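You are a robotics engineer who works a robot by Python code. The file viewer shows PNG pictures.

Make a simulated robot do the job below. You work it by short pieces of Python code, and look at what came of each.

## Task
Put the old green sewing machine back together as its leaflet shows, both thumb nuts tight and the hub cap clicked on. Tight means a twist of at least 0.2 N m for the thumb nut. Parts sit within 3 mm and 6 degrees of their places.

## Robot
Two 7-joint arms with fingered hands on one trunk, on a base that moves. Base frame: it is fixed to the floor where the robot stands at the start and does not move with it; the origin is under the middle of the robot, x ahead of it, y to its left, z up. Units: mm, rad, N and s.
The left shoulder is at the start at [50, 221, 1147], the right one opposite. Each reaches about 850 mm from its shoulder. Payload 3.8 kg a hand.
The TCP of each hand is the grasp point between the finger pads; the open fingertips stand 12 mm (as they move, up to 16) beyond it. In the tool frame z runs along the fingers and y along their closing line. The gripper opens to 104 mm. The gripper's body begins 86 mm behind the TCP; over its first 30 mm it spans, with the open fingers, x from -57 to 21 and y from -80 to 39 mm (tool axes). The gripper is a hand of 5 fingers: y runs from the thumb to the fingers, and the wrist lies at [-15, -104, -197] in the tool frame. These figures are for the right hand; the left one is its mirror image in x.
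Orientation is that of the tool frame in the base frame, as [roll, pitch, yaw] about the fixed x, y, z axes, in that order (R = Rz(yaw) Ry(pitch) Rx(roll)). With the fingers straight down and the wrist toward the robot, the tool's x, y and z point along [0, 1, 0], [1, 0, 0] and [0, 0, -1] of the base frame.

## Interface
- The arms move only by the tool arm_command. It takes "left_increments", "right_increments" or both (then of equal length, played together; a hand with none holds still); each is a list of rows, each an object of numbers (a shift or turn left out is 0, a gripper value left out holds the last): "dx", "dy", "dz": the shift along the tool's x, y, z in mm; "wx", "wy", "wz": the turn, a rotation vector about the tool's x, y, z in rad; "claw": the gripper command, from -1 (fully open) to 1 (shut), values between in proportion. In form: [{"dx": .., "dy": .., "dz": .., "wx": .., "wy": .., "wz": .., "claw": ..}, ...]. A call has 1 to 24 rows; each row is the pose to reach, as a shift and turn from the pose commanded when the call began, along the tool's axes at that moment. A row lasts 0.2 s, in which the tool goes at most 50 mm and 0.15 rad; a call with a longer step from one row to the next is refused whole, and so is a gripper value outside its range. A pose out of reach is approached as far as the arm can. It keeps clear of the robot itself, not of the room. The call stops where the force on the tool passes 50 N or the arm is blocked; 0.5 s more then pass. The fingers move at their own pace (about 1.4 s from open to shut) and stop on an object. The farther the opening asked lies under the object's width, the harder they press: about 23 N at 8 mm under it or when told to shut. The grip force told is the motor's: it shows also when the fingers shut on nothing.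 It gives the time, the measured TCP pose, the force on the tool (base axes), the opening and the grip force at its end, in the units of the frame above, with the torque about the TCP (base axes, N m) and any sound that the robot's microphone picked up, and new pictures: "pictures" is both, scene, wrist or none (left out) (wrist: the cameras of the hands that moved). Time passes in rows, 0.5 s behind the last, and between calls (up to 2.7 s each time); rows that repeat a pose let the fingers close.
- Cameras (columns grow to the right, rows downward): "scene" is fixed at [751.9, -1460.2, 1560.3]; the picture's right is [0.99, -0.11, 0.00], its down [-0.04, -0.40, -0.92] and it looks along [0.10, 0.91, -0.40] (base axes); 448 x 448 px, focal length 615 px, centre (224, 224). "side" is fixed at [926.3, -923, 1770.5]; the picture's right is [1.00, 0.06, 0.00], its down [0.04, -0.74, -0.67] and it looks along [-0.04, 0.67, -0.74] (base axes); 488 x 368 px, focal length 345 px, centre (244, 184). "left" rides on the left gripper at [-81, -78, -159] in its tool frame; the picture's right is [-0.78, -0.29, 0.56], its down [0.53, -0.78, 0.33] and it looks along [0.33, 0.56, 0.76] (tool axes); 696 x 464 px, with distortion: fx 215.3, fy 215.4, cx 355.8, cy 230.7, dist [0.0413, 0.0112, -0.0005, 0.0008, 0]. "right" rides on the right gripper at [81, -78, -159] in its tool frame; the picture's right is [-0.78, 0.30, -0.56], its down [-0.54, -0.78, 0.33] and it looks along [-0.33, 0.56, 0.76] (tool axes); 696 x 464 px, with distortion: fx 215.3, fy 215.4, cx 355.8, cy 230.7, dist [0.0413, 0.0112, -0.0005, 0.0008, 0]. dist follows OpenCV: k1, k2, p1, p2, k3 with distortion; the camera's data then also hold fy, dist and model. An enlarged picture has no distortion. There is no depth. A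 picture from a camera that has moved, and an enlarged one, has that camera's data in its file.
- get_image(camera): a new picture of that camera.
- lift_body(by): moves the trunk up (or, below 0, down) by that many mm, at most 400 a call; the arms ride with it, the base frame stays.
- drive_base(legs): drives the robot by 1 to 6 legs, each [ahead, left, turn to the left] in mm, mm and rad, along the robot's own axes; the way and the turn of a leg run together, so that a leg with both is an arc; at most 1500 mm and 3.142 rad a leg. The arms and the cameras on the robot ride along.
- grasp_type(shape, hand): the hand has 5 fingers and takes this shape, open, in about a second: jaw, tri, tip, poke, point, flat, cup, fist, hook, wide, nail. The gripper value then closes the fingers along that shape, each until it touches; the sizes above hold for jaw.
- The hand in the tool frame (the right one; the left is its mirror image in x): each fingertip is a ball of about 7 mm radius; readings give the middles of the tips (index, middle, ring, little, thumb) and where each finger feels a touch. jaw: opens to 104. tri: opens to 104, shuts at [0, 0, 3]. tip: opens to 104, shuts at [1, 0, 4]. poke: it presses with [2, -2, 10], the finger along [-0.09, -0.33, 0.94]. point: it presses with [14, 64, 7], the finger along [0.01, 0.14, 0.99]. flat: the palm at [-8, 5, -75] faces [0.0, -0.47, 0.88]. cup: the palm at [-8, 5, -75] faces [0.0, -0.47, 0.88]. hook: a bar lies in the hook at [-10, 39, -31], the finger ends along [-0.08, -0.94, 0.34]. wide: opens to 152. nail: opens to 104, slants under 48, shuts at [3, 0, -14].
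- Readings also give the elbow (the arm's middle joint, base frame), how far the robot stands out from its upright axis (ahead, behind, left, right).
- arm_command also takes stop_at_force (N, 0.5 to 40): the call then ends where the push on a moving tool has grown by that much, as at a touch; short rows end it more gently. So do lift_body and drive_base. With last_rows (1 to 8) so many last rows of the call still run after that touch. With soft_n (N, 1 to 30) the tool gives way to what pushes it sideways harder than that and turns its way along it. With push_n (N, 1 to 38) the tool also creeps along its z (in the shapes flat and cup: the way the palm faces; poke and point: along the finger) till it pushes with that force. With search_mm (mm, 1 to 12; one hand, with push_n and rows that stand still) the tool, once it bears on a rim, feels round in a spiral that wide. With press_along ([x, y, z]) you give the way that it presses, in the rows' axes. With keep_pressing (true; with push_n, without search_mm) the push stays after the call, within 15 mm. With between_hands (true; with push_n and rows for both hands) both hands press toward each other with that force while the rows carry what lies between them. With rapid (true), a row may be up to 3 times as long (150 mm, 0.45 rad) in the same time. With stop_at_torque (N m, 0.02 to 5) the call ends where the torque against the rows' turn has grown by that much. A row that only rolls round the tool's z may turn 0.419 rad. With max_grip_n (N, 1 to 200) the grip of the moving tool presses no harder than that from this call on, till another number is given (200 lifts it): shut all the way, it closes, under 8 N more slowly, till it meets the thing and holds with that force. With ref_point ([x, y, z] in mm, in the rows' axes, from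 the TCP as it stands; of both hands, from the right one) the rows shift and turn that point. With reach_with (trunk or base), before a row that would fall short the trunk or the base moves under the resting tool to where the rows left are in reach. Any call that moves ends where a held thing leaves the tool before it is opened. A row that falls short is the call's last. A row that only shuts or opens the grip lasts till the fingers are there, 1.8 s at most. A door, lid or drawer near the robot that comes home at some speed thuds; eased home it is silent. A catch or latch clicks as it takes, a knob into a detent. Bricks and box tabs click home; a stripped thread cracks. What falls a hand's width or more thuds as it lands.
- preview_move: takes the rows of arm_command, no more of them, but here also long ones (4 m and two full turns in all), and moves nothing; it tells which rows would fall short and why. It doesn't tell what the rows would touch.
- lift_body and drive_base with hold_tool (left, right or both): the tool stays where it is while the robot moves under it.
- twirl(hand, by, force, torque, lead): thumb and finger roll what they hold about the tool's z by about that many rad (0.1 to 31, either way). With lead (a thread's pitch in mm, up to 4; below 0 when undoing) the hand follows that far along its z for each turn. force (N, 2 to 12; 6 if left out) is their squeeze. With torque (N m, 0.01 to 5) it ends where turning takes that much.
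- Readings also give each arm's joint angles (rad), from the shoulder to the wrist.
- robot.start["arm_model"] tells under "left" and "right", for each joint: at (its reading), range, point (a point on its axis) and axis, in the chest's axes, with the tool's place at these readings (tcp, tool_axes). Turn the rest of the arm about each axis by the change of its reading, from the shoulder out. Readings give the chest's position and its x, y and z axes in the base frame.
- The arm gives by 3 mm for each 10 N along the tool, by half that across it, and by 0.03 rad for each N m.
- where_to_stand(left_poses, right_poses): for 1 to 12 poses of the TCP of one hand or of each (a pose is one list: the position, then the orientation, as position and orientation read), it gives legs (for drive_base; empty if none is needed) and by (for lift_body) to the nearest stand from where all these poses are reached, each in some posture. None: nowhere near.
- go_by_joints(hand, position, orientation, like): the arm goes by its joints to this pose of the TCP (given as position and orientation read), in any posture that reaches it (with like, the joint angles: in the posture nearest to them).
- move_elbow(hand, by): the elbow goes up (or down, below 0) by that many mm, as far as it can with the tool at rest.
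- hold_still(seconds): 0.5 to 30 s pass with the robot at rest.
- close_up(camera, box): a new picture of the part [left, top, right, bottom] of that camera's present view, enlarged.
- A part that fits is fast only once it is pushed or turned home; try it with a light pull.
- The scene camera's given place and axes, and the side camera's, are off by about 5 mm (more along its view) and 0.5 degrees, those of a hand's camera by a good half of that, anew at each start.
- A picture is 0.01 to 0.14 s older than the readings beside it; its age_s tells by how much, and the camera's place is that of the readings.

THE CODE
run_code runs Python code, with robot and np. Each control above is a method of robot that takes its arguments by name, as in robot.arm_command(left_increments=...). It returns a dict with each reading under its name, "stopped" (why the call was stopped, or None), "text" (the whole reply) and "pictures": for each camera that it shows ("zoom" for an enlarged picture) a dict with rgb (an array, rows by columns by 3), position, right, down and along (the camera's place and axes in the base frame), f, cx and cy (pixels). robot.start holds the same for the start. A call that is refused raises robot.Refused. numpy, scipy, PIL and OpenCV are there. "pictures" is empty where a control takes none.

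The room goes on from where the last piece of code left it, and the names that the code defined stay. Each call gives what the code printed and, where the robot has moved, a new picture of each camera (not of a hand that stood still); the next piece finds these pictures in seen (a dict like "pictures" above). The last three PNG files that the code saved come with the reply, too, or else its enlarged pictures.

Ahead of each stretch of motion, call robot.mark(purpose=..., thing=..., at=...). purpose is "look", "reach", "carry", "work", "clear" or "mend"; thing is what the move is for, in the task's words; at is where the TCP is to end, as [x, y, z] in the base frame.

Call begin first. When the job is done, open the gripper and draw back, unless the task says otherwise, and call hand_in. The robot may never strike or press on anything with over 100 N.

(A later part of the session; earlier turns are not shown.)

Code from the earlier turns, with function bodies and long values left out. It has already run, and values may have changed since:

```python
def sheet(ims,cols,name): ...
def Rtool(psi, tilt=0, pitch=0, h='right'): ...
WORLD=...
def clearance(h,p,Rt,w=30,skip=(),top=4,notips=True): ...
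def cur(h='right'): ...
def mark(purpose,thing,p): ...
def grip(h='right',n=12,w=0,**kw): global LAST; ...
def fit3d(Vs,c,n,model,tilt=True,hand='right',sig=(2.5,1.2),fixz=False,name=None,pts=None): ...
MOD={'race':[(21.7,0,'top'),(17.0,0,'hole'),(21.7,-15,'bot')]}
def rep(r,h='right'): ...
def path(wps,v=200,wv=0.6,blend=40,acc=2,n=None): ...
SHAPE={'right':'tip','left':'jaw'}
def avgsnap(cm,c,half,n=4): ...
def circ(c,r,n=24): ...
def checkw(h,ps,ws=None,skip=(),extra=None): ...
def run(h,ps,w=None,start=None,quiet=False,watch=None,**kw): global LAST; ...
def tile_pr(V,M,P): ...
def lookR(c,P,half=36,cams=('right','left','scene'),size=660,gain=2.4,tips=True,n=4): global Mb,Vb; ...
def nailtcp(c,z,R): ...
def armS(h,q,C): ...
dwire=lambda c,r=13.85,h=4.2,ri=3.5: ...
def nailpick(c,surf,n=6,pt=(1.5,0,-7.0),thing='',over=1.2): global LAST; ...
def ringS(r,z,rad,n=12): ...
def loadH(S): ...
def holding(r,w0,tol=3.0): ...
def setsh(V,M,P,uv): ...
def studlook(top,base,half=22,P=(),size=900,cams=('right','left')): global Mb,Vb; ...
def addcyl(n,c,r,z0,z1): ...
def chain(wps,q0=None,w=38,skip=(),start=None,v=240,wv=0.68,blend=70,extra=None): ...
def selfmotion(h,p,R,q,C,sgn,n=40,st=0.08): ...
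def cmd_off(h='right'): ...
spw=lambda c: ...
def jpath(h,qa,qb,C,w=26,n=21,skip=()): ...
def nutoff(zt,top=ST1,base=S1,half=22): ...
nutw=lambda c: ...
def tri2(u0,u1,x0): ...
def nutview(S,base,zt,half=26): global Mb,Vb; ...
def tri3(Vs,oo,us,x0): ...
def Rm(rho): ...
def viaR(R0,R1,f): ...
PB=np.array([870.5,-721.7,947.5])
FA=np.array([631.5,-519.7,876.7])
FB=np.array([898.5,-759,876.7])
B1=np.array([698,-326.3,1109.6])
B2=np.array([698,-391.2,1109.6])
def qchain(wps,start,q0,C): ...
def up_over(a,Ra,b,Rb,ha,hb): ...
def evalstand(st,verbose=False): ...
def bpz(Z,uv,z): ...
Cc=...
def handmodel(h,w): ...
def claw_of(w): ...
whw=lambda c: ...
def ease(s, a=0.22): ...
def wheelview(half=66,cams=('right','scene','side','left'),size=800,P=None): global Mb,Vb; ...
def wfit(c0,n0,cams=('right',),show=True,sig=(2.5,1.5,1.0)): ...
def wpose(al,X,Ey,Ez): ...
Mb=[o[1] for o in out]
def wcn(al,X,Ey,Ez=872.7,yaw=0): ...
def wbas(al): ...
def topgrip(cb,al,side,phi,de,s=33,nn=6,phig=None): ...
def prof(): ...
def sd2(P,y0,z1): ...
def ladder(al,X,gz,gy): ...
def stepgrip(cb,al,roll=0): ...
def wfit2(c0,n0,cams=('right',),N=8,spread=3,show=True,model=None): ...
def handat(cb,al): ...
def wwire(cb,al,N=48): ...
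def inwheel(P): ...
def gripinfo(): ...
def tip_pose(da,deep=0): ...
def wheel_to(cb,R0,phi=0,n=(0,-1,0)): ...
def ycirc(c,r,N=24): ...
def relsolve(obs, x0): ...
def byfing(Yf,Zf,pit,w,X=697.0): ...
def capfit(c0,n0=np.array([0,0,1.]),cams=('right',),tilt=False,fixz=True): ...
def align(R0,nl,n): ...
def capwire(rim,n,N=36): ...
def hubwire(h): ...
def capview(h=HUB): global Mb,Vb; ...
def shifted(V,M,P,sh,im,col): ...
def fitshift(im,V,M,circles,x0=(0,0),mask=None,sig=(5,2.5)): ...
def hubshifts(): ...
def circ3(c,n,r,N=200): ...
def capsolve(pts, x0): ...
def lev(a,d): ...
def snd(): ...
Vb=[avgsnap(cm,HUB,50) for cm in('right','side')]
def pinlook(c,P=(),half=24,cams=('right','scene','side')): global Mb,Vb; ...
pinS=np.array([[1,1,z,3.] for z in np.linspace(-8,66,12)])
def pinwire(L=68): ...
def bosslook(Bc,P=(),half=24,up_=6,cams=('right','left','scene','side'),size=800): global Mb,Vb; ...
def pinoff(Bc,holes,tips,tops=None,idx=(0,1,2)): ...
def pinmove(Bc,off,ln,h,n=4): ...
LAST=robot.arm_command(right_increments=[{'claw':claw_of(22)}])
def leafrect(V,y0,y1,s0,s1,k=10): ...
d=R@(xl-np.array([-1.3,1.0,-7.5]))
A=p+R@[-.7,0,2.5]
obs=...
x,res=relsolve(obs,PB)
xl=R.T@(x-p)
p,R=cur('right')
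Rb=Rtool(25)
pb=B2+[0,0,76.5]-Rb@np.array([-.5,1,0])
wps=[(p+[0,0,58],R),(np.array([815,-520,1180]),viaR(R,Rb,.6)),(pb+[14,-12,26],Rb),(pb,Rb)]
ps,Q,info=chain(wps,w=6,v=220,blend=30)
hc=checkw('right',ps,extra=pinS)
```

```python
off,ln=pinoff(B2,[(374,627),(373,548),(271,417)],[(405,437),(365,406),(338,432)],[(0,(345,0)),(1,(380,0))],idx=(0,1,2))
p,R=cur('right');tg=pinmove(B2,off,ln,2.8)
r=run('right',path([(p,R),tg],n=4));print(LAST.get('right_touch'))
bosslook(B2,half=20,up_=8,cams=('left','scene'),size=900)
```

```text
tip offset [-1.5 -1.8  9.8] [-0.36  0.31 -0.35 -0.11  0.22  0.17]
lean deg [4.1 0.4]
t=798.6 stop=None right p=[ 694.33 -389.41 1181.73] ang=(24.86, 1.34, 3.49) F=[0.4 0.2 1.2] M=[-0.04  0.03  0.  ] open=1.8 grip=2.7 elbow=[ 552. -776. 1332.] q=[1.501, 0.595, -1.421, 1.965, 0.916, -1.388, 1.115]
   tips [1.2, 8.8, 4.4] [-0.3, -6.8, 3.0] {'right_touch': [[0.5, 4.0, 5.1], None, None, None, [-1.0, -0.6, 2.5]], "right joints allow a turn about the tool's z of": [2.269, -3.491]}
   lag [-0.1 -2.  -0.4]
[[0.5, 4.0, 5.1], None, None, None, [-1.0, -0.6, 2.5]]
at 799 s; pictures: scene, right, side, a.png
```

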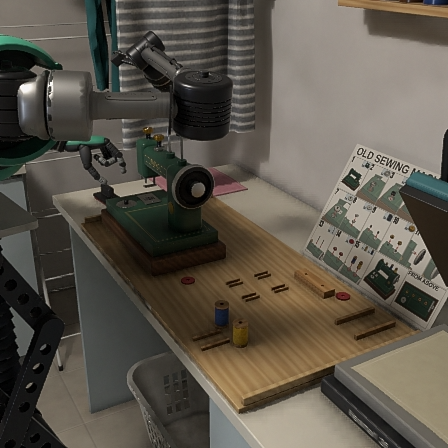

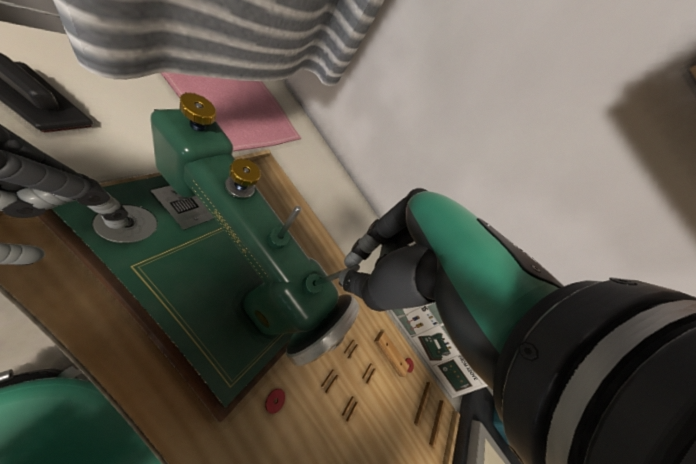

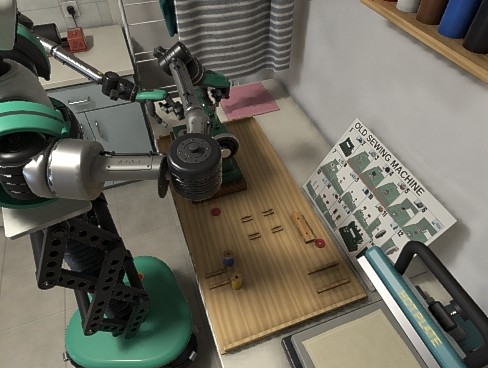

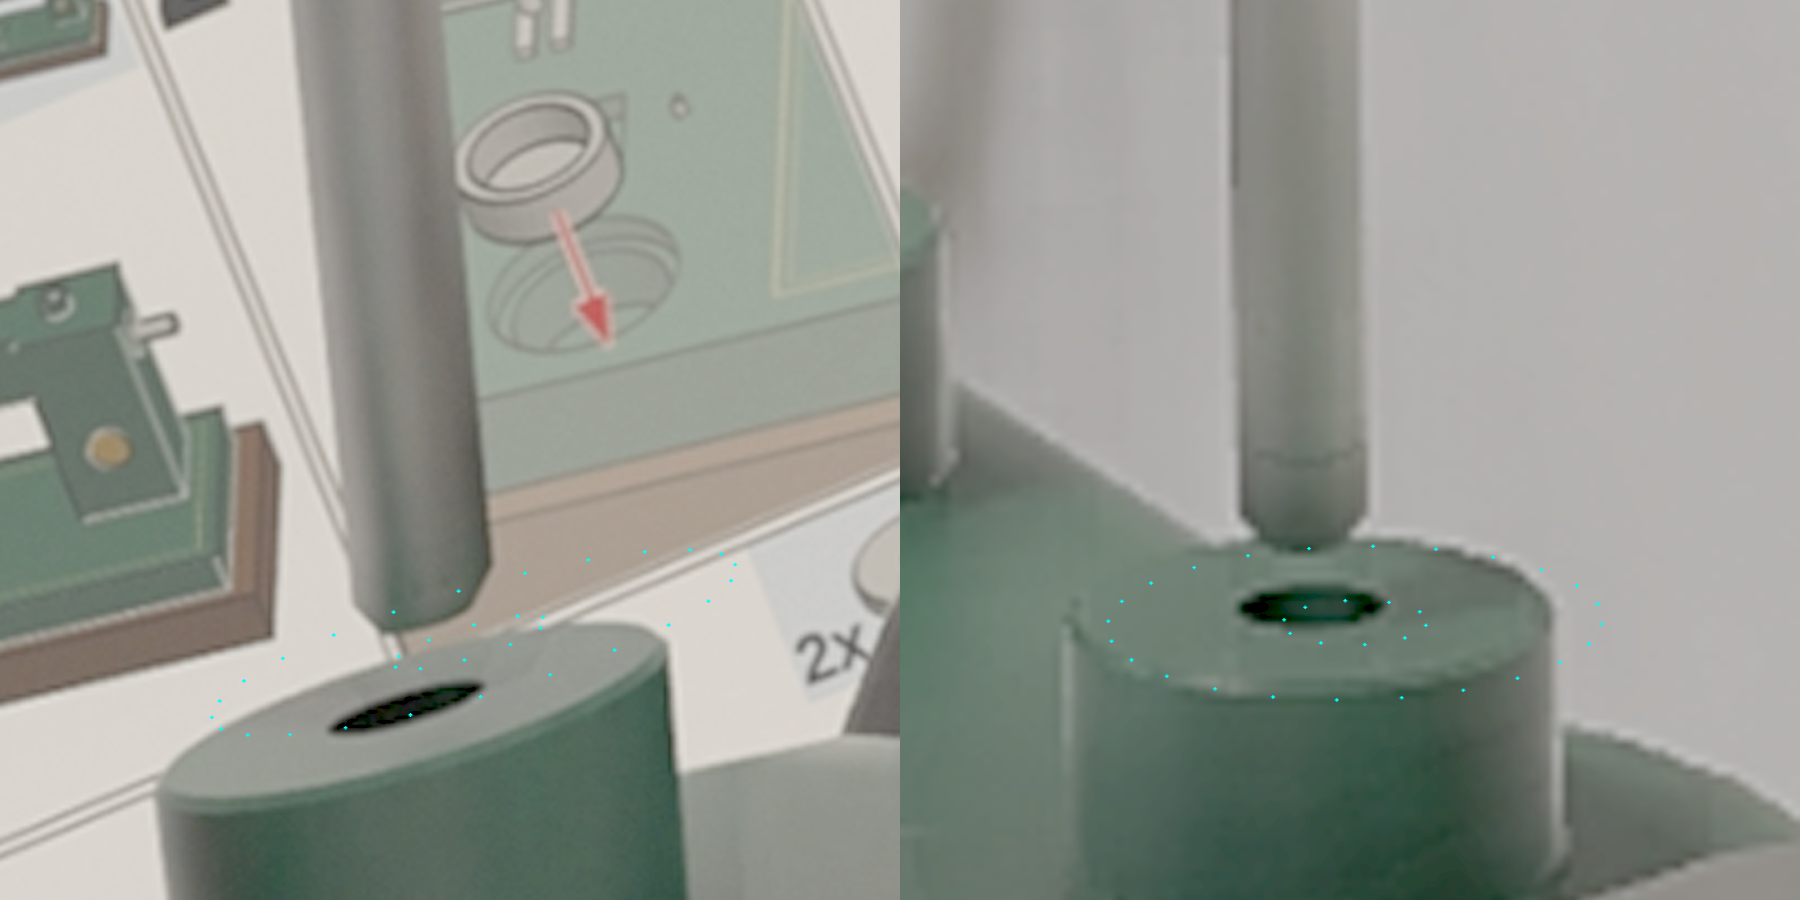

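```python
off,ln=pinoff(B2,[(407,708),(412,606)],[(426,614),(405,538)],[(0,(366,0)),(1,(395,0))],idx=(0,1))
p,R=cur('right');d=-off*[1,1,0]*.9;mark('work','spool pin',p+d-[0,0,16])
ps=[(p+d*f-[0,0,z],R) for f,z in((.8,.4),(1,1.8),(1,4),(1,7),(1,10.5),(1,13.5),(1,off[2]+11.6))]
r=run('right',ps,stop_at_force=2.2);p1,R1=cur('right');print((p1-p).round(1),LAST.get('right_touch'),snd())
bosslook(B2,np.linspace(B2,B2+[0,0,63],10),half=48,up_=30,cams=('left','scene'),size=900)
```

```text
tip offset [-0.7 -0.9  3.6] [ 0.03  0.04  0.01 -0.05]
lean deg [ 0.4 -0.1]
t=800.3 stop=None right p=[ 694.56 -389.35 1166.64] ang=(24.72, 1.31, 3.39) F=[-0.4 -0.1  0.3] M=[-0.02  0.01  0.03] open=1.8 grip=2.9 elbow=[ 553. -772. 1327.] q=[1.475, 0.595, -1.436, 1.963, 0.883, -1.368, 1.124]
   tips [1.2, 8.8, 4.4] [-0.3, -6.8, 3.0] {'right_touch': [[-0.2, 3.8, 4.0], None, None, None, [-1.2, -1.2, 3.4]], "right joints allow a turn about the tool's z of": [2.269, -3.491]}
   lag [ 0.3 -1.  -0.3]
[  0.2   0.1 -15.1] [[-0.2, 3.8, 4.0], None, None, None, [-1.2, -1.2, 3.4]] []
at 800 s; pictures: scene, right, side, a.png
```

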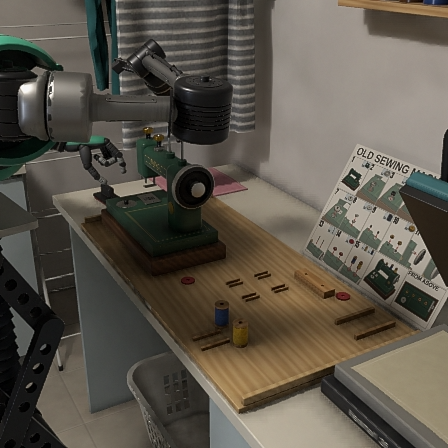

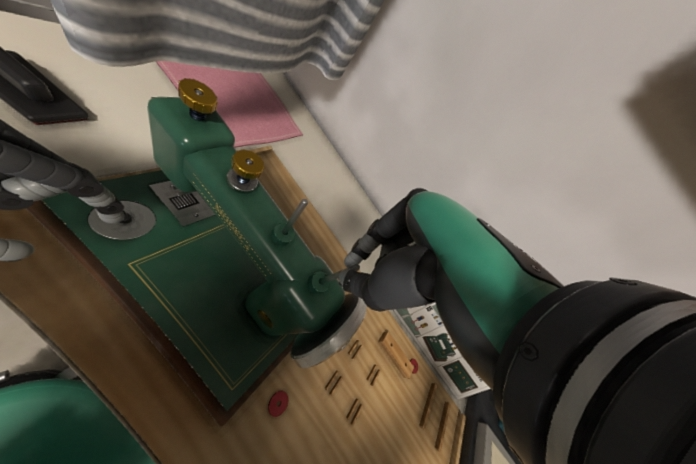

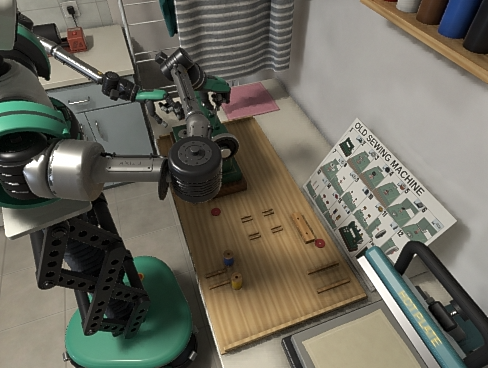

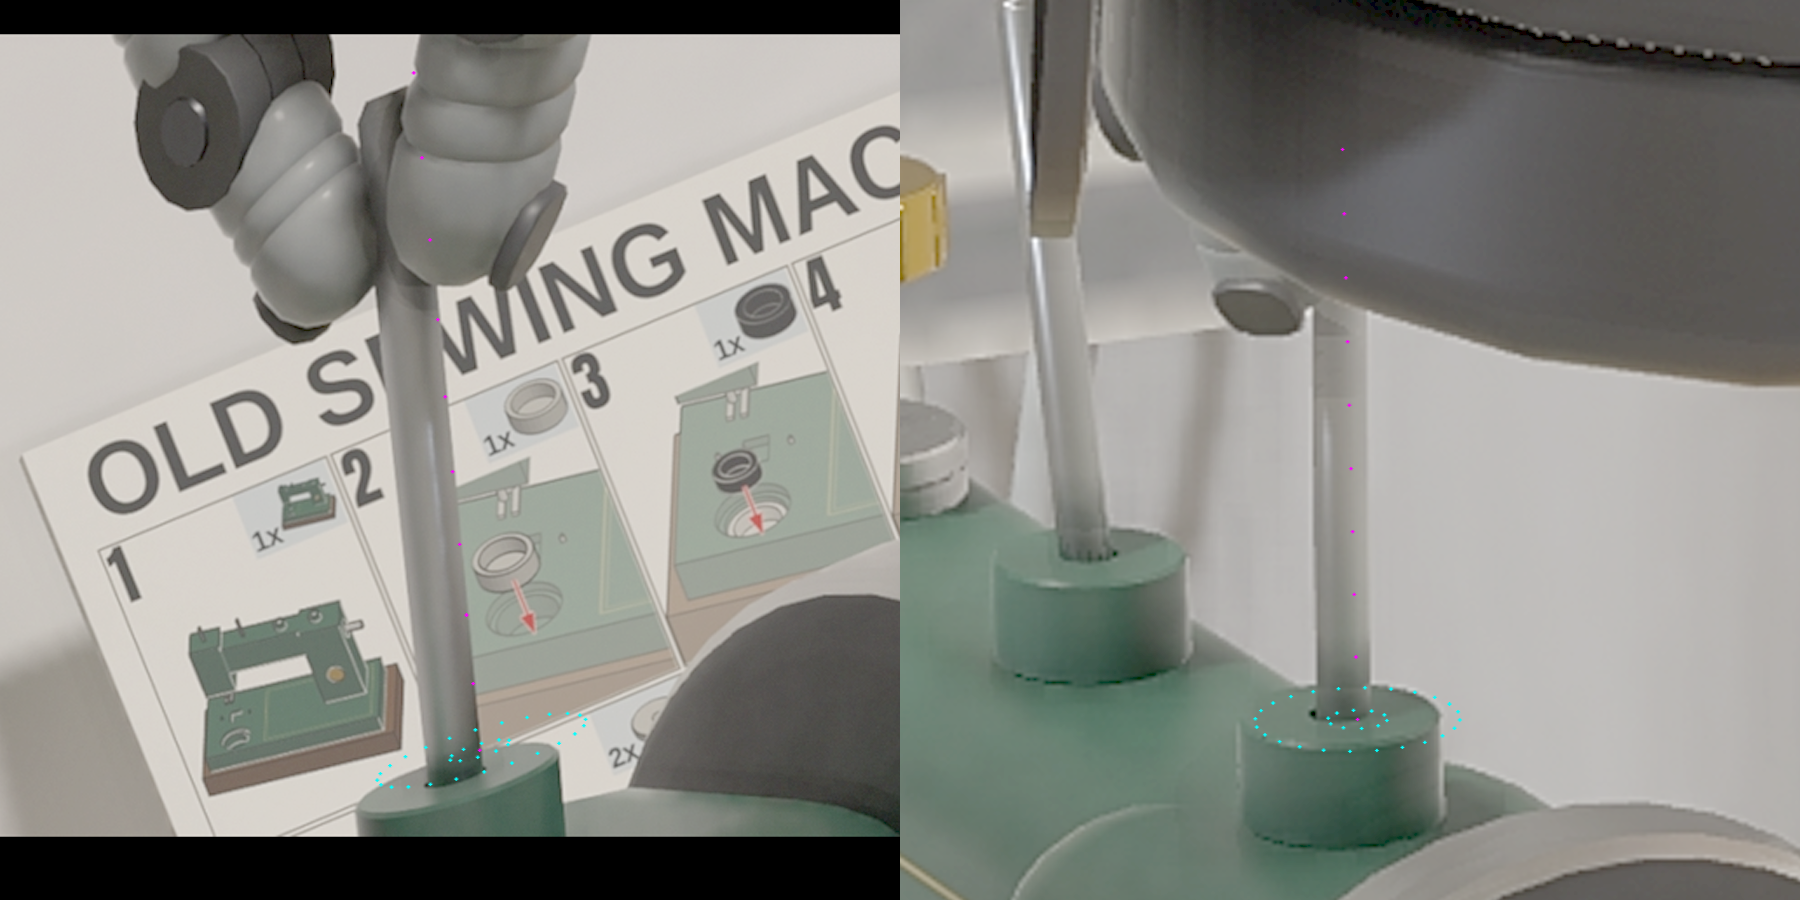

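```python
p,R=cur('right');mark('clear','spool pin',p+[0,0,30])
LAST=robot.arm_command(right_increments=[{'claw':claw_of(24)}]);rep(LAST)
bosslook(B2,np.linspace(B2,B2+[0,0,63],10),half=48,up_=30,cams=('left','scene'),size=700)
MOD['felt']=[(15.8,0,'top'),(15.8,-3.6,'bot'),(3.5,0,'hole')]
ims=[]
for F_ in(FA,FB):
    for cm in('scene','side'):
        V=avgsnap(cm,F_,30);c_,n_,im=fit3d([V],F_,np.array([0,0,1.]),MOD['felt'],tilt=False,fixz=True,hand=None,sig=(8,4,1.5));print(cm,c_.round(1));ims.append(np.array(im[0]))
sheet(ims,4,'b.png')
SHAPE['right']='nail'
for tl in(0,-10,-15):
    S,Lb=handmodel('right',32);Rt_=Rtool(0,tl);W=(S[:,:3]-[2,0,-7])@Rt_.T
    o=[]
    for h in(30,40,50,58,63):
        dz=np.maximum(W[:,2]-h,0);d=np.sqrt(W[:,0]**2+W[:,1]**2+dz**2)-S[:,3]-3;d[Lb=='tips']=99;o.append((h,round(d.min(),1),Lb[d.argmin()]))
    print(tl,o)
SHAPE['right']='tip'
```

```text
t=802.0 stop=None right p=[ 694.5  -389.18 1166.62] ang=(24.74, 1.31, 3.38) F=[ 0.9 -0.3  0.2] M=[ 0.02 -0.02  0.  ] open=22.4 grip=0.1 elbow=[ 553. -772. 1327.] q=[1.475, 0.595, -1.438, 1.962, 0.883, -1.368, 1.124]
   tips [0.3, 20.1, 4.1] [0.2, -19.9, 2.8] {'right_mean force': [-0.06, 0.16, 0.18], "right joints allow a turn about the tool's z of": [2.269, -3.491]}
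   lag [ 0.4 -1.6 -0.7]
scene [ 629.5 -522.   876.7]
side [ 632.4 -520.2  876.7]
scene [ 897.9 -758.6  876.7]
side [ 898.1 -758.3  876.7]
0 [(30, np.float64(0.7), np.str_('middle')), (40, np.float64(0.7), np.str_('middle')), (50, np.float64(0.7), np.str_('middle')), (58, np.float64(0.7), np.str_('middle')), (63, np.float64(0.7), np.str_('middle'))]
-10 [(30, np.float64(5.7), np.str_('middle')), (40, np.float64(5.7), np.str_('middle')), (50, np.float64(5.7), np.str_('middle')), (58, np.float64(5.7), np.str_('middle')), (63, np.float64(5.7), np.str_('middle'))]
-15 [(30, np.float64(8.0), np.str_('middle')), (40, np.float64(8.0), np.str_('middle')), (50, np.float64(8.0), np.str_('middle')), (58, np.float64(8.0), np.str_('middle')), (63, np.float64(8.0), np.str_('middle'))]
at 802 s; pictures: scene, right, side, a.png, b.png
```

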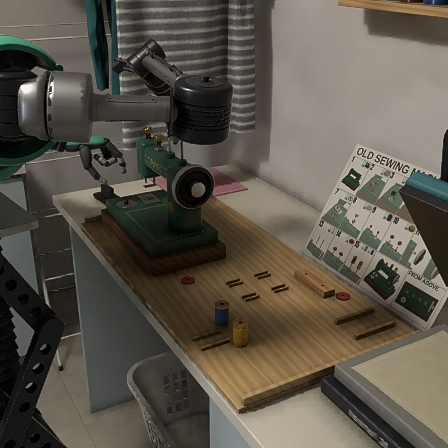

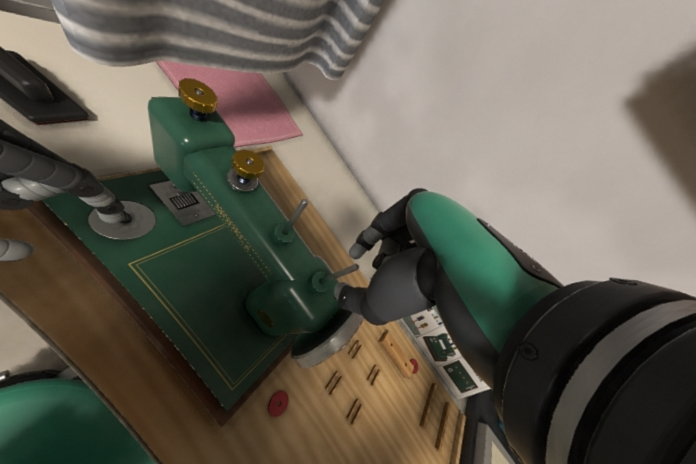

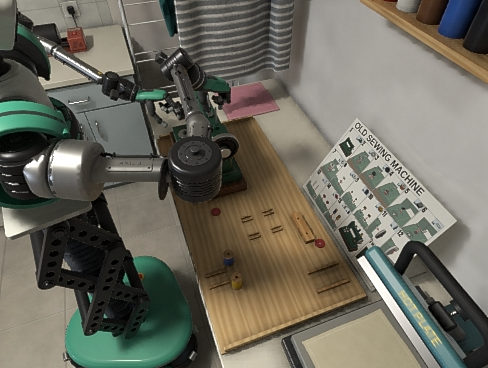

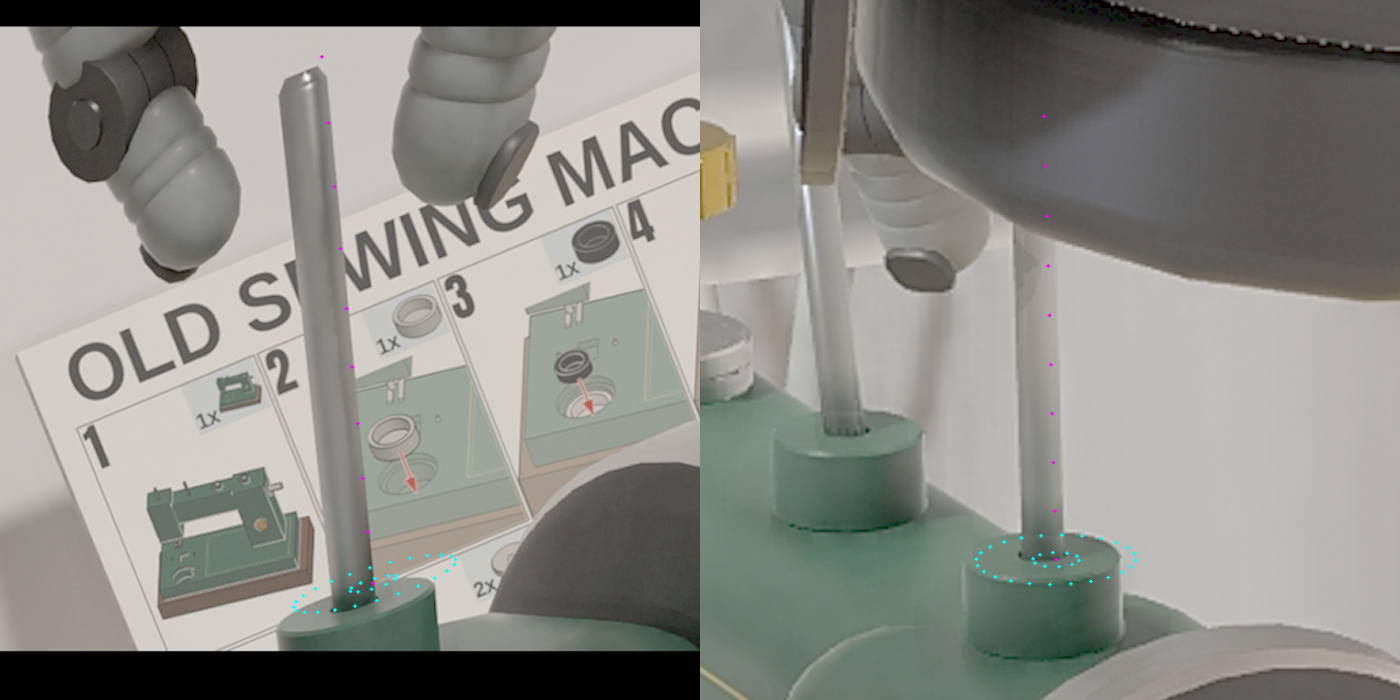

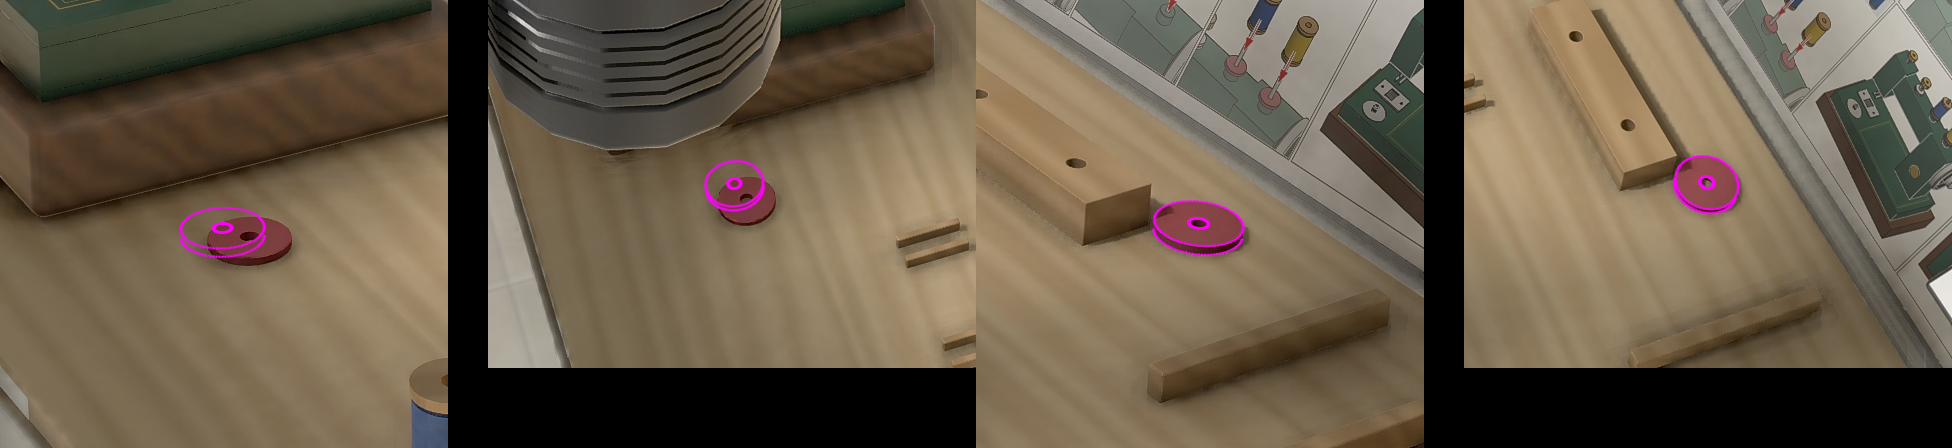

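```python
ims=[];cs_=[]
for cm in('scene','side'):
    F_=FA+[4,-11,0];V=avgsnap(cm,F_,30);c_,n_,im=fit3d([V],F_,np.array([0,0,1.]),MOD['felt'],tilt=False,fixz=True,hand=None,sig=(8,4,1.5));print(cm,c_.round(1));ims.append(np.array(im[0]));cs_.append(c_)
sheet(ims,2,'b.png');FA=np.mean(cs_,0);FB=np.array([898,-758.5,876.7])
addcyl('feltA',FA,15.8,872.7,876.7);WORLD['pin2']=([694,-395,1109],[702,-387,1173],3)
p,R=cur('right');q0=np.array(LAST['right_joint angles']);res=[]
SHAPE['right']='nail'
for psi in(-30,-15,0,15,30):
    Rp=Rtool(psi,-12);pa=FA+[0,0,22]
    w1=[(p+[0,0,30],R),([670,-520,1190],viaR(R,Rp,.4)),(pa+[-10,-25,120],Rp),(pa,Rp)]
    q1,c1,i1=qchain(w1,(p,R),q0,Cc);cl=clearance('right',FA+[0,0,-11],Rp,44,('feltA',),top=1)[0];cl2=clearance('right',FA+[0,0,22],Rp,104,('feltA',),top=1)[0]
    for ps2 in(0,20,40):
        Rb=Rtool(ps2,-12);pb=B1+[0,0,66]
        w2=[(pa+[-10,-25,120],Rp),([660,-500,1190],viaR(Rp,Rb,.6)),(pb+[0,-10,22],Rb),(pb,Rb)]
        q2,c2,i2=qchain(w2,(pa,Rp),q1,Cc);res.append((round(c1+c2,2),psi,ps2,i1,i2,cl,cl2,clearance('right',B1+[0,0,5],Rb,44,('pin1',),top=1)[0]))
SHAPE['right']='tip'
res.sort()
for x in res[:10]: print(x)
```

```text
scene [ 635.4 -533.1  876.7]
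side [ 635.6 -532.7  876.7]
(np.float64(1.65), 30, 40, (0, 0.22, 0.22, 0.55, 156), (0, 0.25, 0.25, 0.61, 168), ('thumb/board', 6.2), ('tips/wood', 17.6), ('tips/boss1', 18.0))
(np.float64(1.7), 30, 20, (0, 0.22, 0.22, 0.55, 156), (0, 0.22, 0.22, 0.61, 168), ('thumb/board', 6.2), ('tips/wood', 17.6), ('little/pin2', 7.4))
(np.float64(2.13), 30, 0, (0, 0.22, 0.22, 0.55, 156), (0, 0.19, 0.19, 0.61, 168), ('thumb/board', 6.2), ('tips/wood', 17.6), ('little/pin2', 3.7))
(np.float64(3.52), 15, 40, (0, 0.17, 0.17, 0.76, 150), (0, 0.19, 0.19, 0.81, 162), ('thumb/board', 6.2), ('tips/wood', 31.7), ('tips/boss1', 18.0))
(np.float64(3.94), 15, 20, (0, 0.17, 0.17, 0.76, 150), (0, 0.18, 0.18, 0.81, 162), ('thumb/board', 6.2), ('tips/wood', 31.7), ('little/pin2', 7.4))
(np.float64(4.84), 15, 0, (0, 0.17, 0.17, 0.76, 150), (0, 0.15, 0.15, 0.81, 162), ('thumb/board', 6.2), ('tips/wood', 31.7), ('little/pin2', 3.7))
(np.float64(6.13), -30, 0, (0, 0.14, 0.14, 1.42, 115), (0, 0.15, 0.15, 1.51, 124), ('thumb/board', 6.2), ('tips/wood', 17.3), ('little/pin2', 3.7))
(np.float64(7.1), -30, 20, (0, 0.14, 0.14, 1.42, 115), (0, 0.14, 0.14, 1.27, 124), ('thumb/board', 6.2), ('tips/wood', 17.3), ('little/pin2', 7.4))
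(np.float64(7.25), 0, 40, (0, 0.13, 0.13, 0.99, 141), (0, 0.14, 0.14, 1.04, 152), ('thumb/board', 6.2), ('index/board', 32.1), ('tips/boss1', 18.0))
(np.float64(7.52), 0, 20, (0, 0.13, 0.13, 0.99, 141), (0, 0.14, 0.14, 1.04, 152), ('thumb/board', 6.2), ('index/board', 32.1), ('little/pin2', 7.4))
at 802 s; pictures: b.png
```

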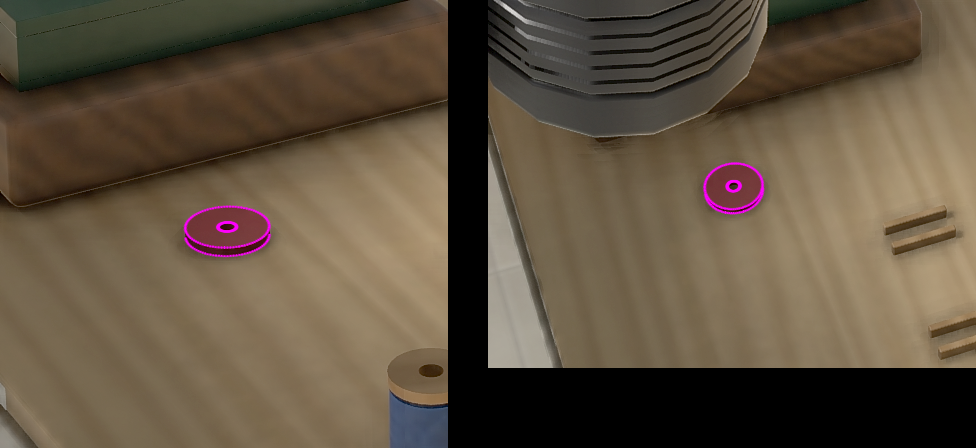

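```python
p,R=cur('right');Rp=Rtool(25,-10);pa=FA+[0,0,20]-Rp@np.array([1.5,0,0])
wps=[(p+[0,0,38],R),([745,-545,1185],viaR(R,Rp,.5)),([680,-585,1010],Rp),(pa+[0,-2,40],Rp),(pa,Rp)]
ps,Q,info=chain(wps,w=44,v=235,blend=45);print(info);ws=[None]*4+[44]*(len(ps)-4);hc=checkw('right',ps,ws)
SHAPE['right']='nail';print(clearance('right',pa,Rp,104,('feltA',),top=3,notips=False));SHAPE['right']='tip'
```

```text
{'n': 18, 'err': 0.0, 'm': 0.41, 'dq': 0.18, 'q6min': 0.66, 'arm': (152, 'wheel'), 'hand': ('tips/feltA', 12.8), 'end': [0.84, 1.04, -1.56, 1.96, 0.38, -0.66, 1.22]}
18 rows; hand [4, 9, 22, 44, 69, 79, 83, 80, 73, 76, 74, 63, 49, 33, 20, 15, 13, 12] ('tips/pin2', 4.9) arm (151, 'wheel') ikerr 0.0 margin 0.41 end [ 0.84  1.05 -1.56  1.98  0.39 -0.66  1.22]
  steps 43 0.027 every row is in reach
[('tips/board', 12.8), ('tips/wood', 23.6), ('index/wood', 23.7)]
at 802 s; pictures: scene, side
```

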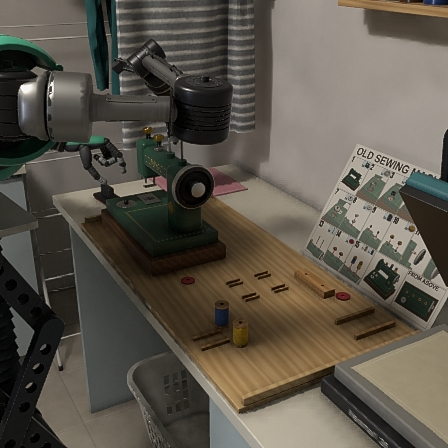

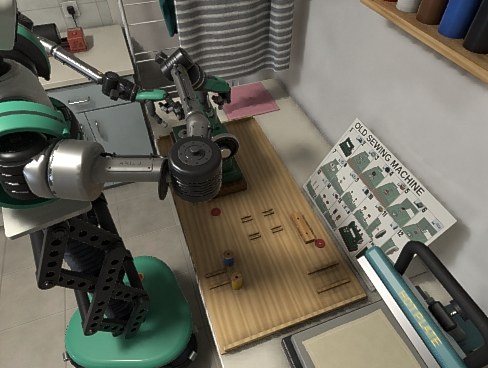

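```python
mark('reach','red felt',FA-[0,0,10])
r=run('right',ps,w=ws,watch=.5)
LAST=robot.grasp_type(shape='nail',hand='right');SHAPE['right']='nail';rep(LAST)
p,R=cur('right');tg=nailtcp(FA,872.7+11,Rp)
ps=[(p+(tg-p)*np.array([min(1,f*3+.3),min(1,f*3+.3),f]),viaR(R,Rp,min(1,f*3+.3))) for f in(0.02,.06,.14,.3,.55,.8,.95,1)]
r=run('right',ps,w=[42]*8);print(LAST['right_fingertips'])
def feltfit(c0,n0=np.array([0,0,1.]),cams=('right',),tilt=False,fixz=True,name='b.png'):
    p,R=cur('right');Vs=[avgsnap(cm,c0,30,n=3) for cm in cams]
    c,n,ims=fit3d(Vs,c0,n0,MOD['felt'],tilt=tilt,fixz=fixz,sig=(10,5,2.5,1.2));print(cams,c.round(1),n.round(3),'tool',(R.T@(c-p)).round(1))
    if name: sheet([np.array(i) for i in ims],len(ims),name)
    return c,n
cF,_=feltfit(FA)
lookR(FA+[0,0,8],[],half=42,tips=True,cams=('right','scene','left'),size=660)
```

```text
t=806.2 stop=None right p=[ 638.11 -533.54  893.9 ] ang=(25.05, -9.7, 0.34) F=[-0.3 -0.4  0.4] M=[ 0.    0.   -0.01] open=41.3 grip=0.1 elbow=[ 438. -893. 1230.] q=[0.82, 1.044, -1.541, 1.972, 0.372, -0.661, 1.213]
   tips [0.4, 29.2, 3.3] [0.0, -30.0, 3.2] {"right joints allow a turn about the tool's z of": [2.443, -0.524]}
   lag [ 0.7 -1.7  1. ]
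t=807.1 stop=None right p=[ 638.16 -533.7   894.  ] ang=(25.04, -9.7, 0.34) F=[0.1 0.4 0.4] M=[-0.01 -0.02 -0.02] open=91.9 grip=0.0 elbow=[ 438. -893. 1230.] q=[0.82, 1.045, -1.541, 1.972, 0.372, -0.661, 1.213]
   tips [0.0, 58.1, 1.9] [1.2, -58.8, 0.9] {}
   lag [ 0.8 -1.6  0.9]
t=809.0 stop=None right p=[ 635.68 -533.75  876.3 ] ang=(25.06, -10.11, 0.03) F=[ 0.9 -0.7  0.8] M=[ 0.03 -0.01  0.  ] open=42.9 grip=0.1 elbow=[ 441. -890. 1222.] q=[0.791, 1.021, -1.541, 1.922, 0.347, -0.628, 1.222]
   tips [0.9, 28.4, -13.8] [1.8, -29.2, -14.5] {"right joints allow a turn about the tool's z of": [2.443, -0.524]}
   lag [ 0.5 -1.3  1.2]
[[0.9, 28.4, -13.8], [-8.8, -2.9, -48.1], [-24.7, -7.1, -56.1], [-35.8, -7.5, -61.9], [1.8, -29.2, -14.5]]
('right',) [ 634.8 -532.3  876.7] [0. 0. 1.] tool [ 1.7 -0.2 -0.1]
at 809 s; pictures: scene, right, side, b.png, a.png
```

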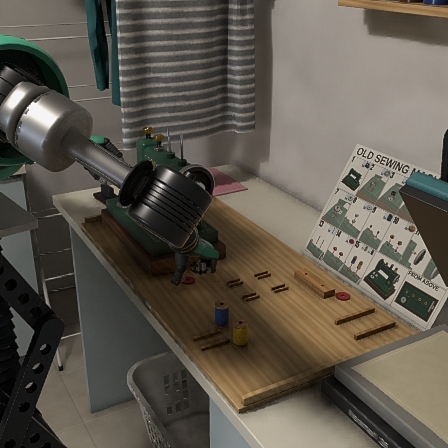

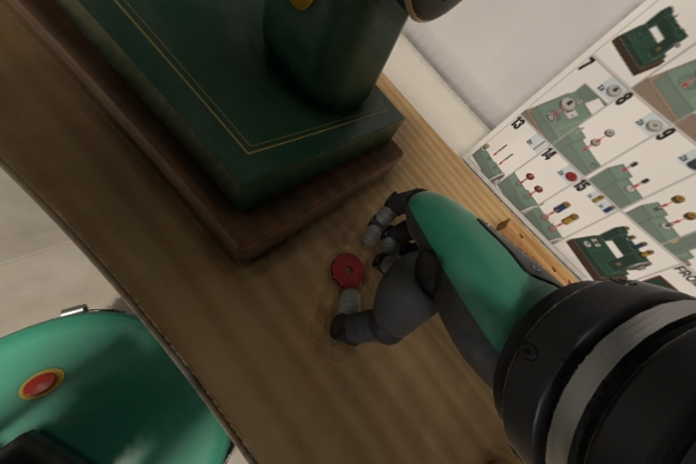

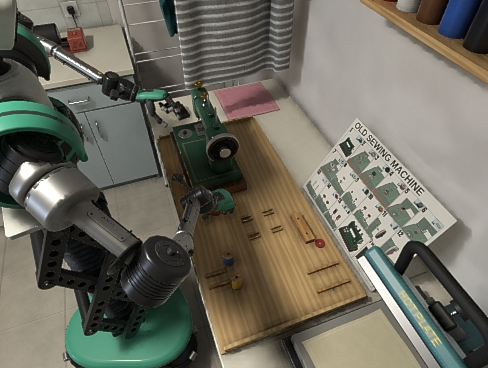

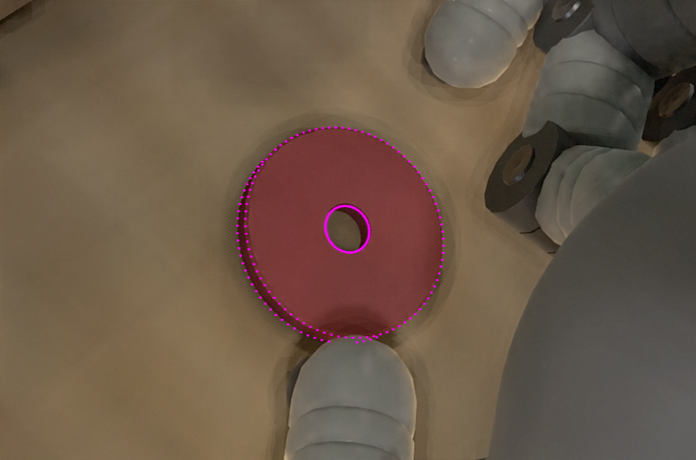

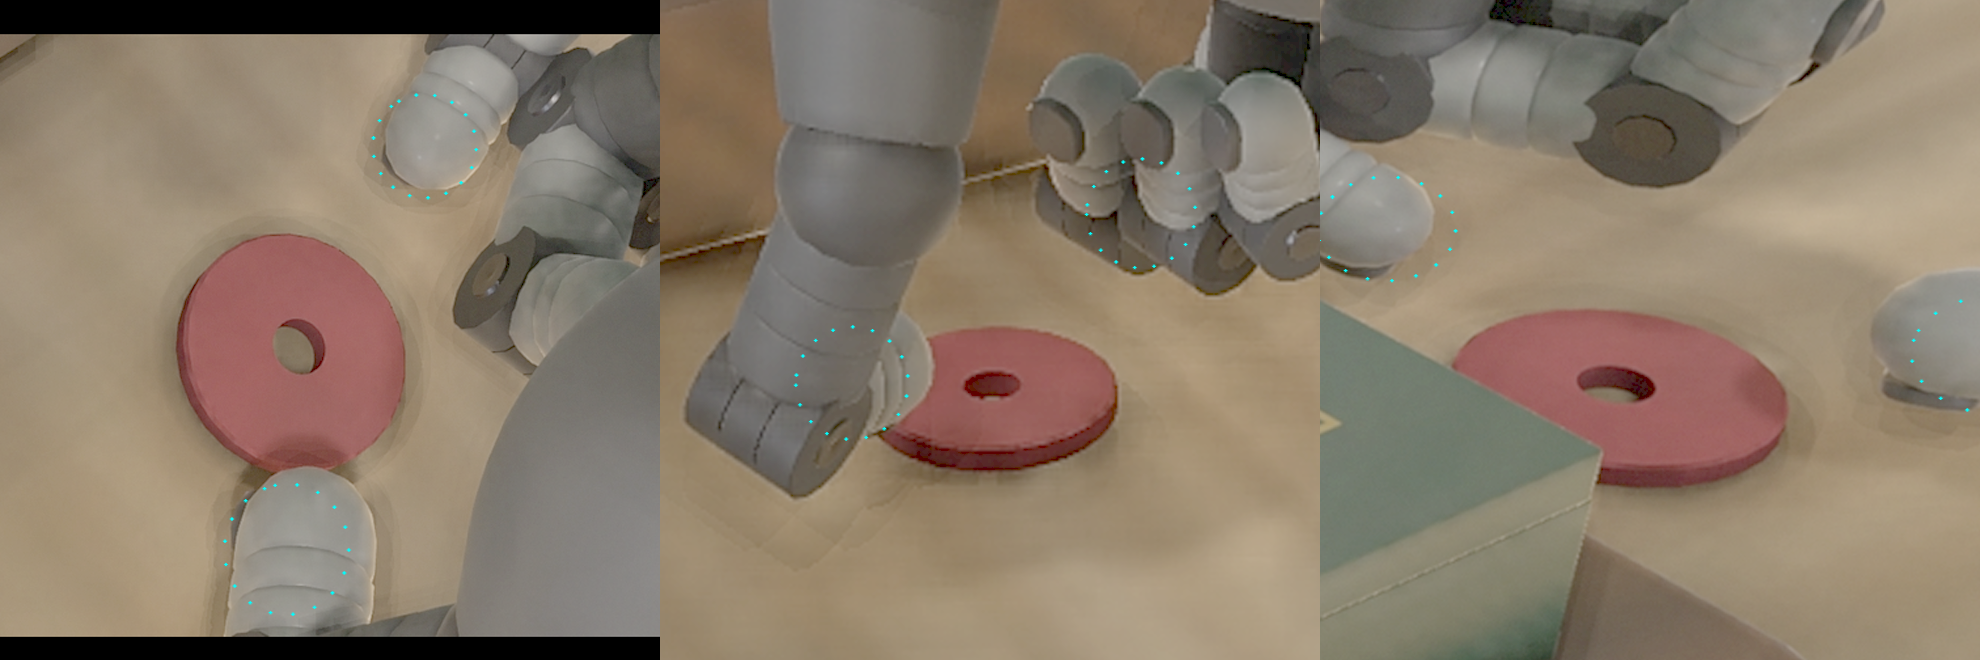

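```python
nailpick(cF,872.7,5,thing='red felt');print(LAST['right_fingertips'],LAST.get('right_touch'))
cF,_=feltfit(cF,name=None)
p,R=cur('right');mark('carry','red felt',B1+[0,0,10]);Fl=R.T@(cF-p);Fn=R.T@[0,0,1.]
r=run('right',[(p+[0,0,z],R) for z in(3,9,15,18)]);print(LAST['right_fingertips'],LAST.get('right_touch'))
p,R=cur('right');cF,nF=feltfit(p+R@Fl,R@Fn,tilt=True,fixz=False)
lookR(cF,[],half=36,tips=False,cams=('right','scene','left'),size=660)
```

```text
t=810.1 stop=None right p=[ 633.64 -533.25  868.28] ang=(25.04, -10.11, -0.06) F=[ 0.2 -0.1 -0.4] M=[ 0.01  0.02 -0.01] open=42.9 grip=0.2 elbow=[ 443. -885. 1218.] q=[0.771, 1.005, -1.538, 1.901, 0.323, -0.62, 1.234]
   tips [0.9, 28.4, -13.8] [1.8, -29.2, -14.5] {"right joints allow a turn about the tool's z of": [2.443, -0.524]}
   lag [ 1.8 -0.4  0.4]
t=812.4 stop=None right p=[ 634.78 -533.2   865.96] ang=(25.03, -10.11, -0.01) F=[-1.1 -1.   4. ] M=[-0.01  0.02  0.01] open=25.9 grip=5.2 elbow=[ 436. -887. 1214.] q=[0.766, 1.0, -1.538, 1.89, 0.318, -0.613, 1.234]
   tips [3.8, 19.4, -13.4] [1.9, -22.7, -14.9] {'right_mean force': [-0.09, -0.37, 1.52], 'right_touch': [[3.2, 15.1, -8.8], None, None, None, [2.4, -17.0, -9.2]], "right joints allow a turn about the tool's z of": [2.618, -0.524]}
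   lag [ 0.6 -1.  -1.8]
[[3.8, 19.4, -13.4], [-9.2, -2.3, -54.2], [-23.7, -7.1, -60.9], [-36.3, -7.5, -66.0], [1.9, -22.7, -14.9]] [[3.2, 15.1, -8.8], None, None, None, [2.4, -17.0, -9.2]]
('right',) [ 634.8 -532.6  876.7] [0. 0. 1.] tool [  2.4   0.3 -10.5]
t=813.7 stop=None right p=[ 634.7  -533.61  881.47] ang=(25.0, -10.22, 0.0) F=[ 0.3 -0.   0. ] M=[ 0.01 -0.    0.02] open=25.6 grip=4.8 elbow=[ 441. -891. 1224.] q=[0.789, 1.028, -1.531, 1.939, 0.356, -0.641, 1.215]
   tips [3.8, 19.4, -13.4] [1.9, -22.7, -14.9] {'right_touch': [[4.0, 15.5, -8.0], None, None, None, [1.4, -16.6, -8.1]], "right joints allow a turn about the tool's z of": [2.443, -0.524]}
   lag [ 0.6 -0.4  0.6]
[[3.8, 19.4, -13.4], [-7.9, -3.1, -56.4], [-25.3, -4.6, -63.9], [-37.5, -5.7, -69.1], [1.9, -22.7, -14.9]] [[4.0, 15.5, -8.0], None, None, None, [1.4, -16.6, -8.1]]
('right',) [ 634.  -532.6  892.9] [-0.425 -0.012  0.905] tool [  3.2  -0.3 -11. ]
at 814 s; pictures: scene, right, side, b.png, a.png
```

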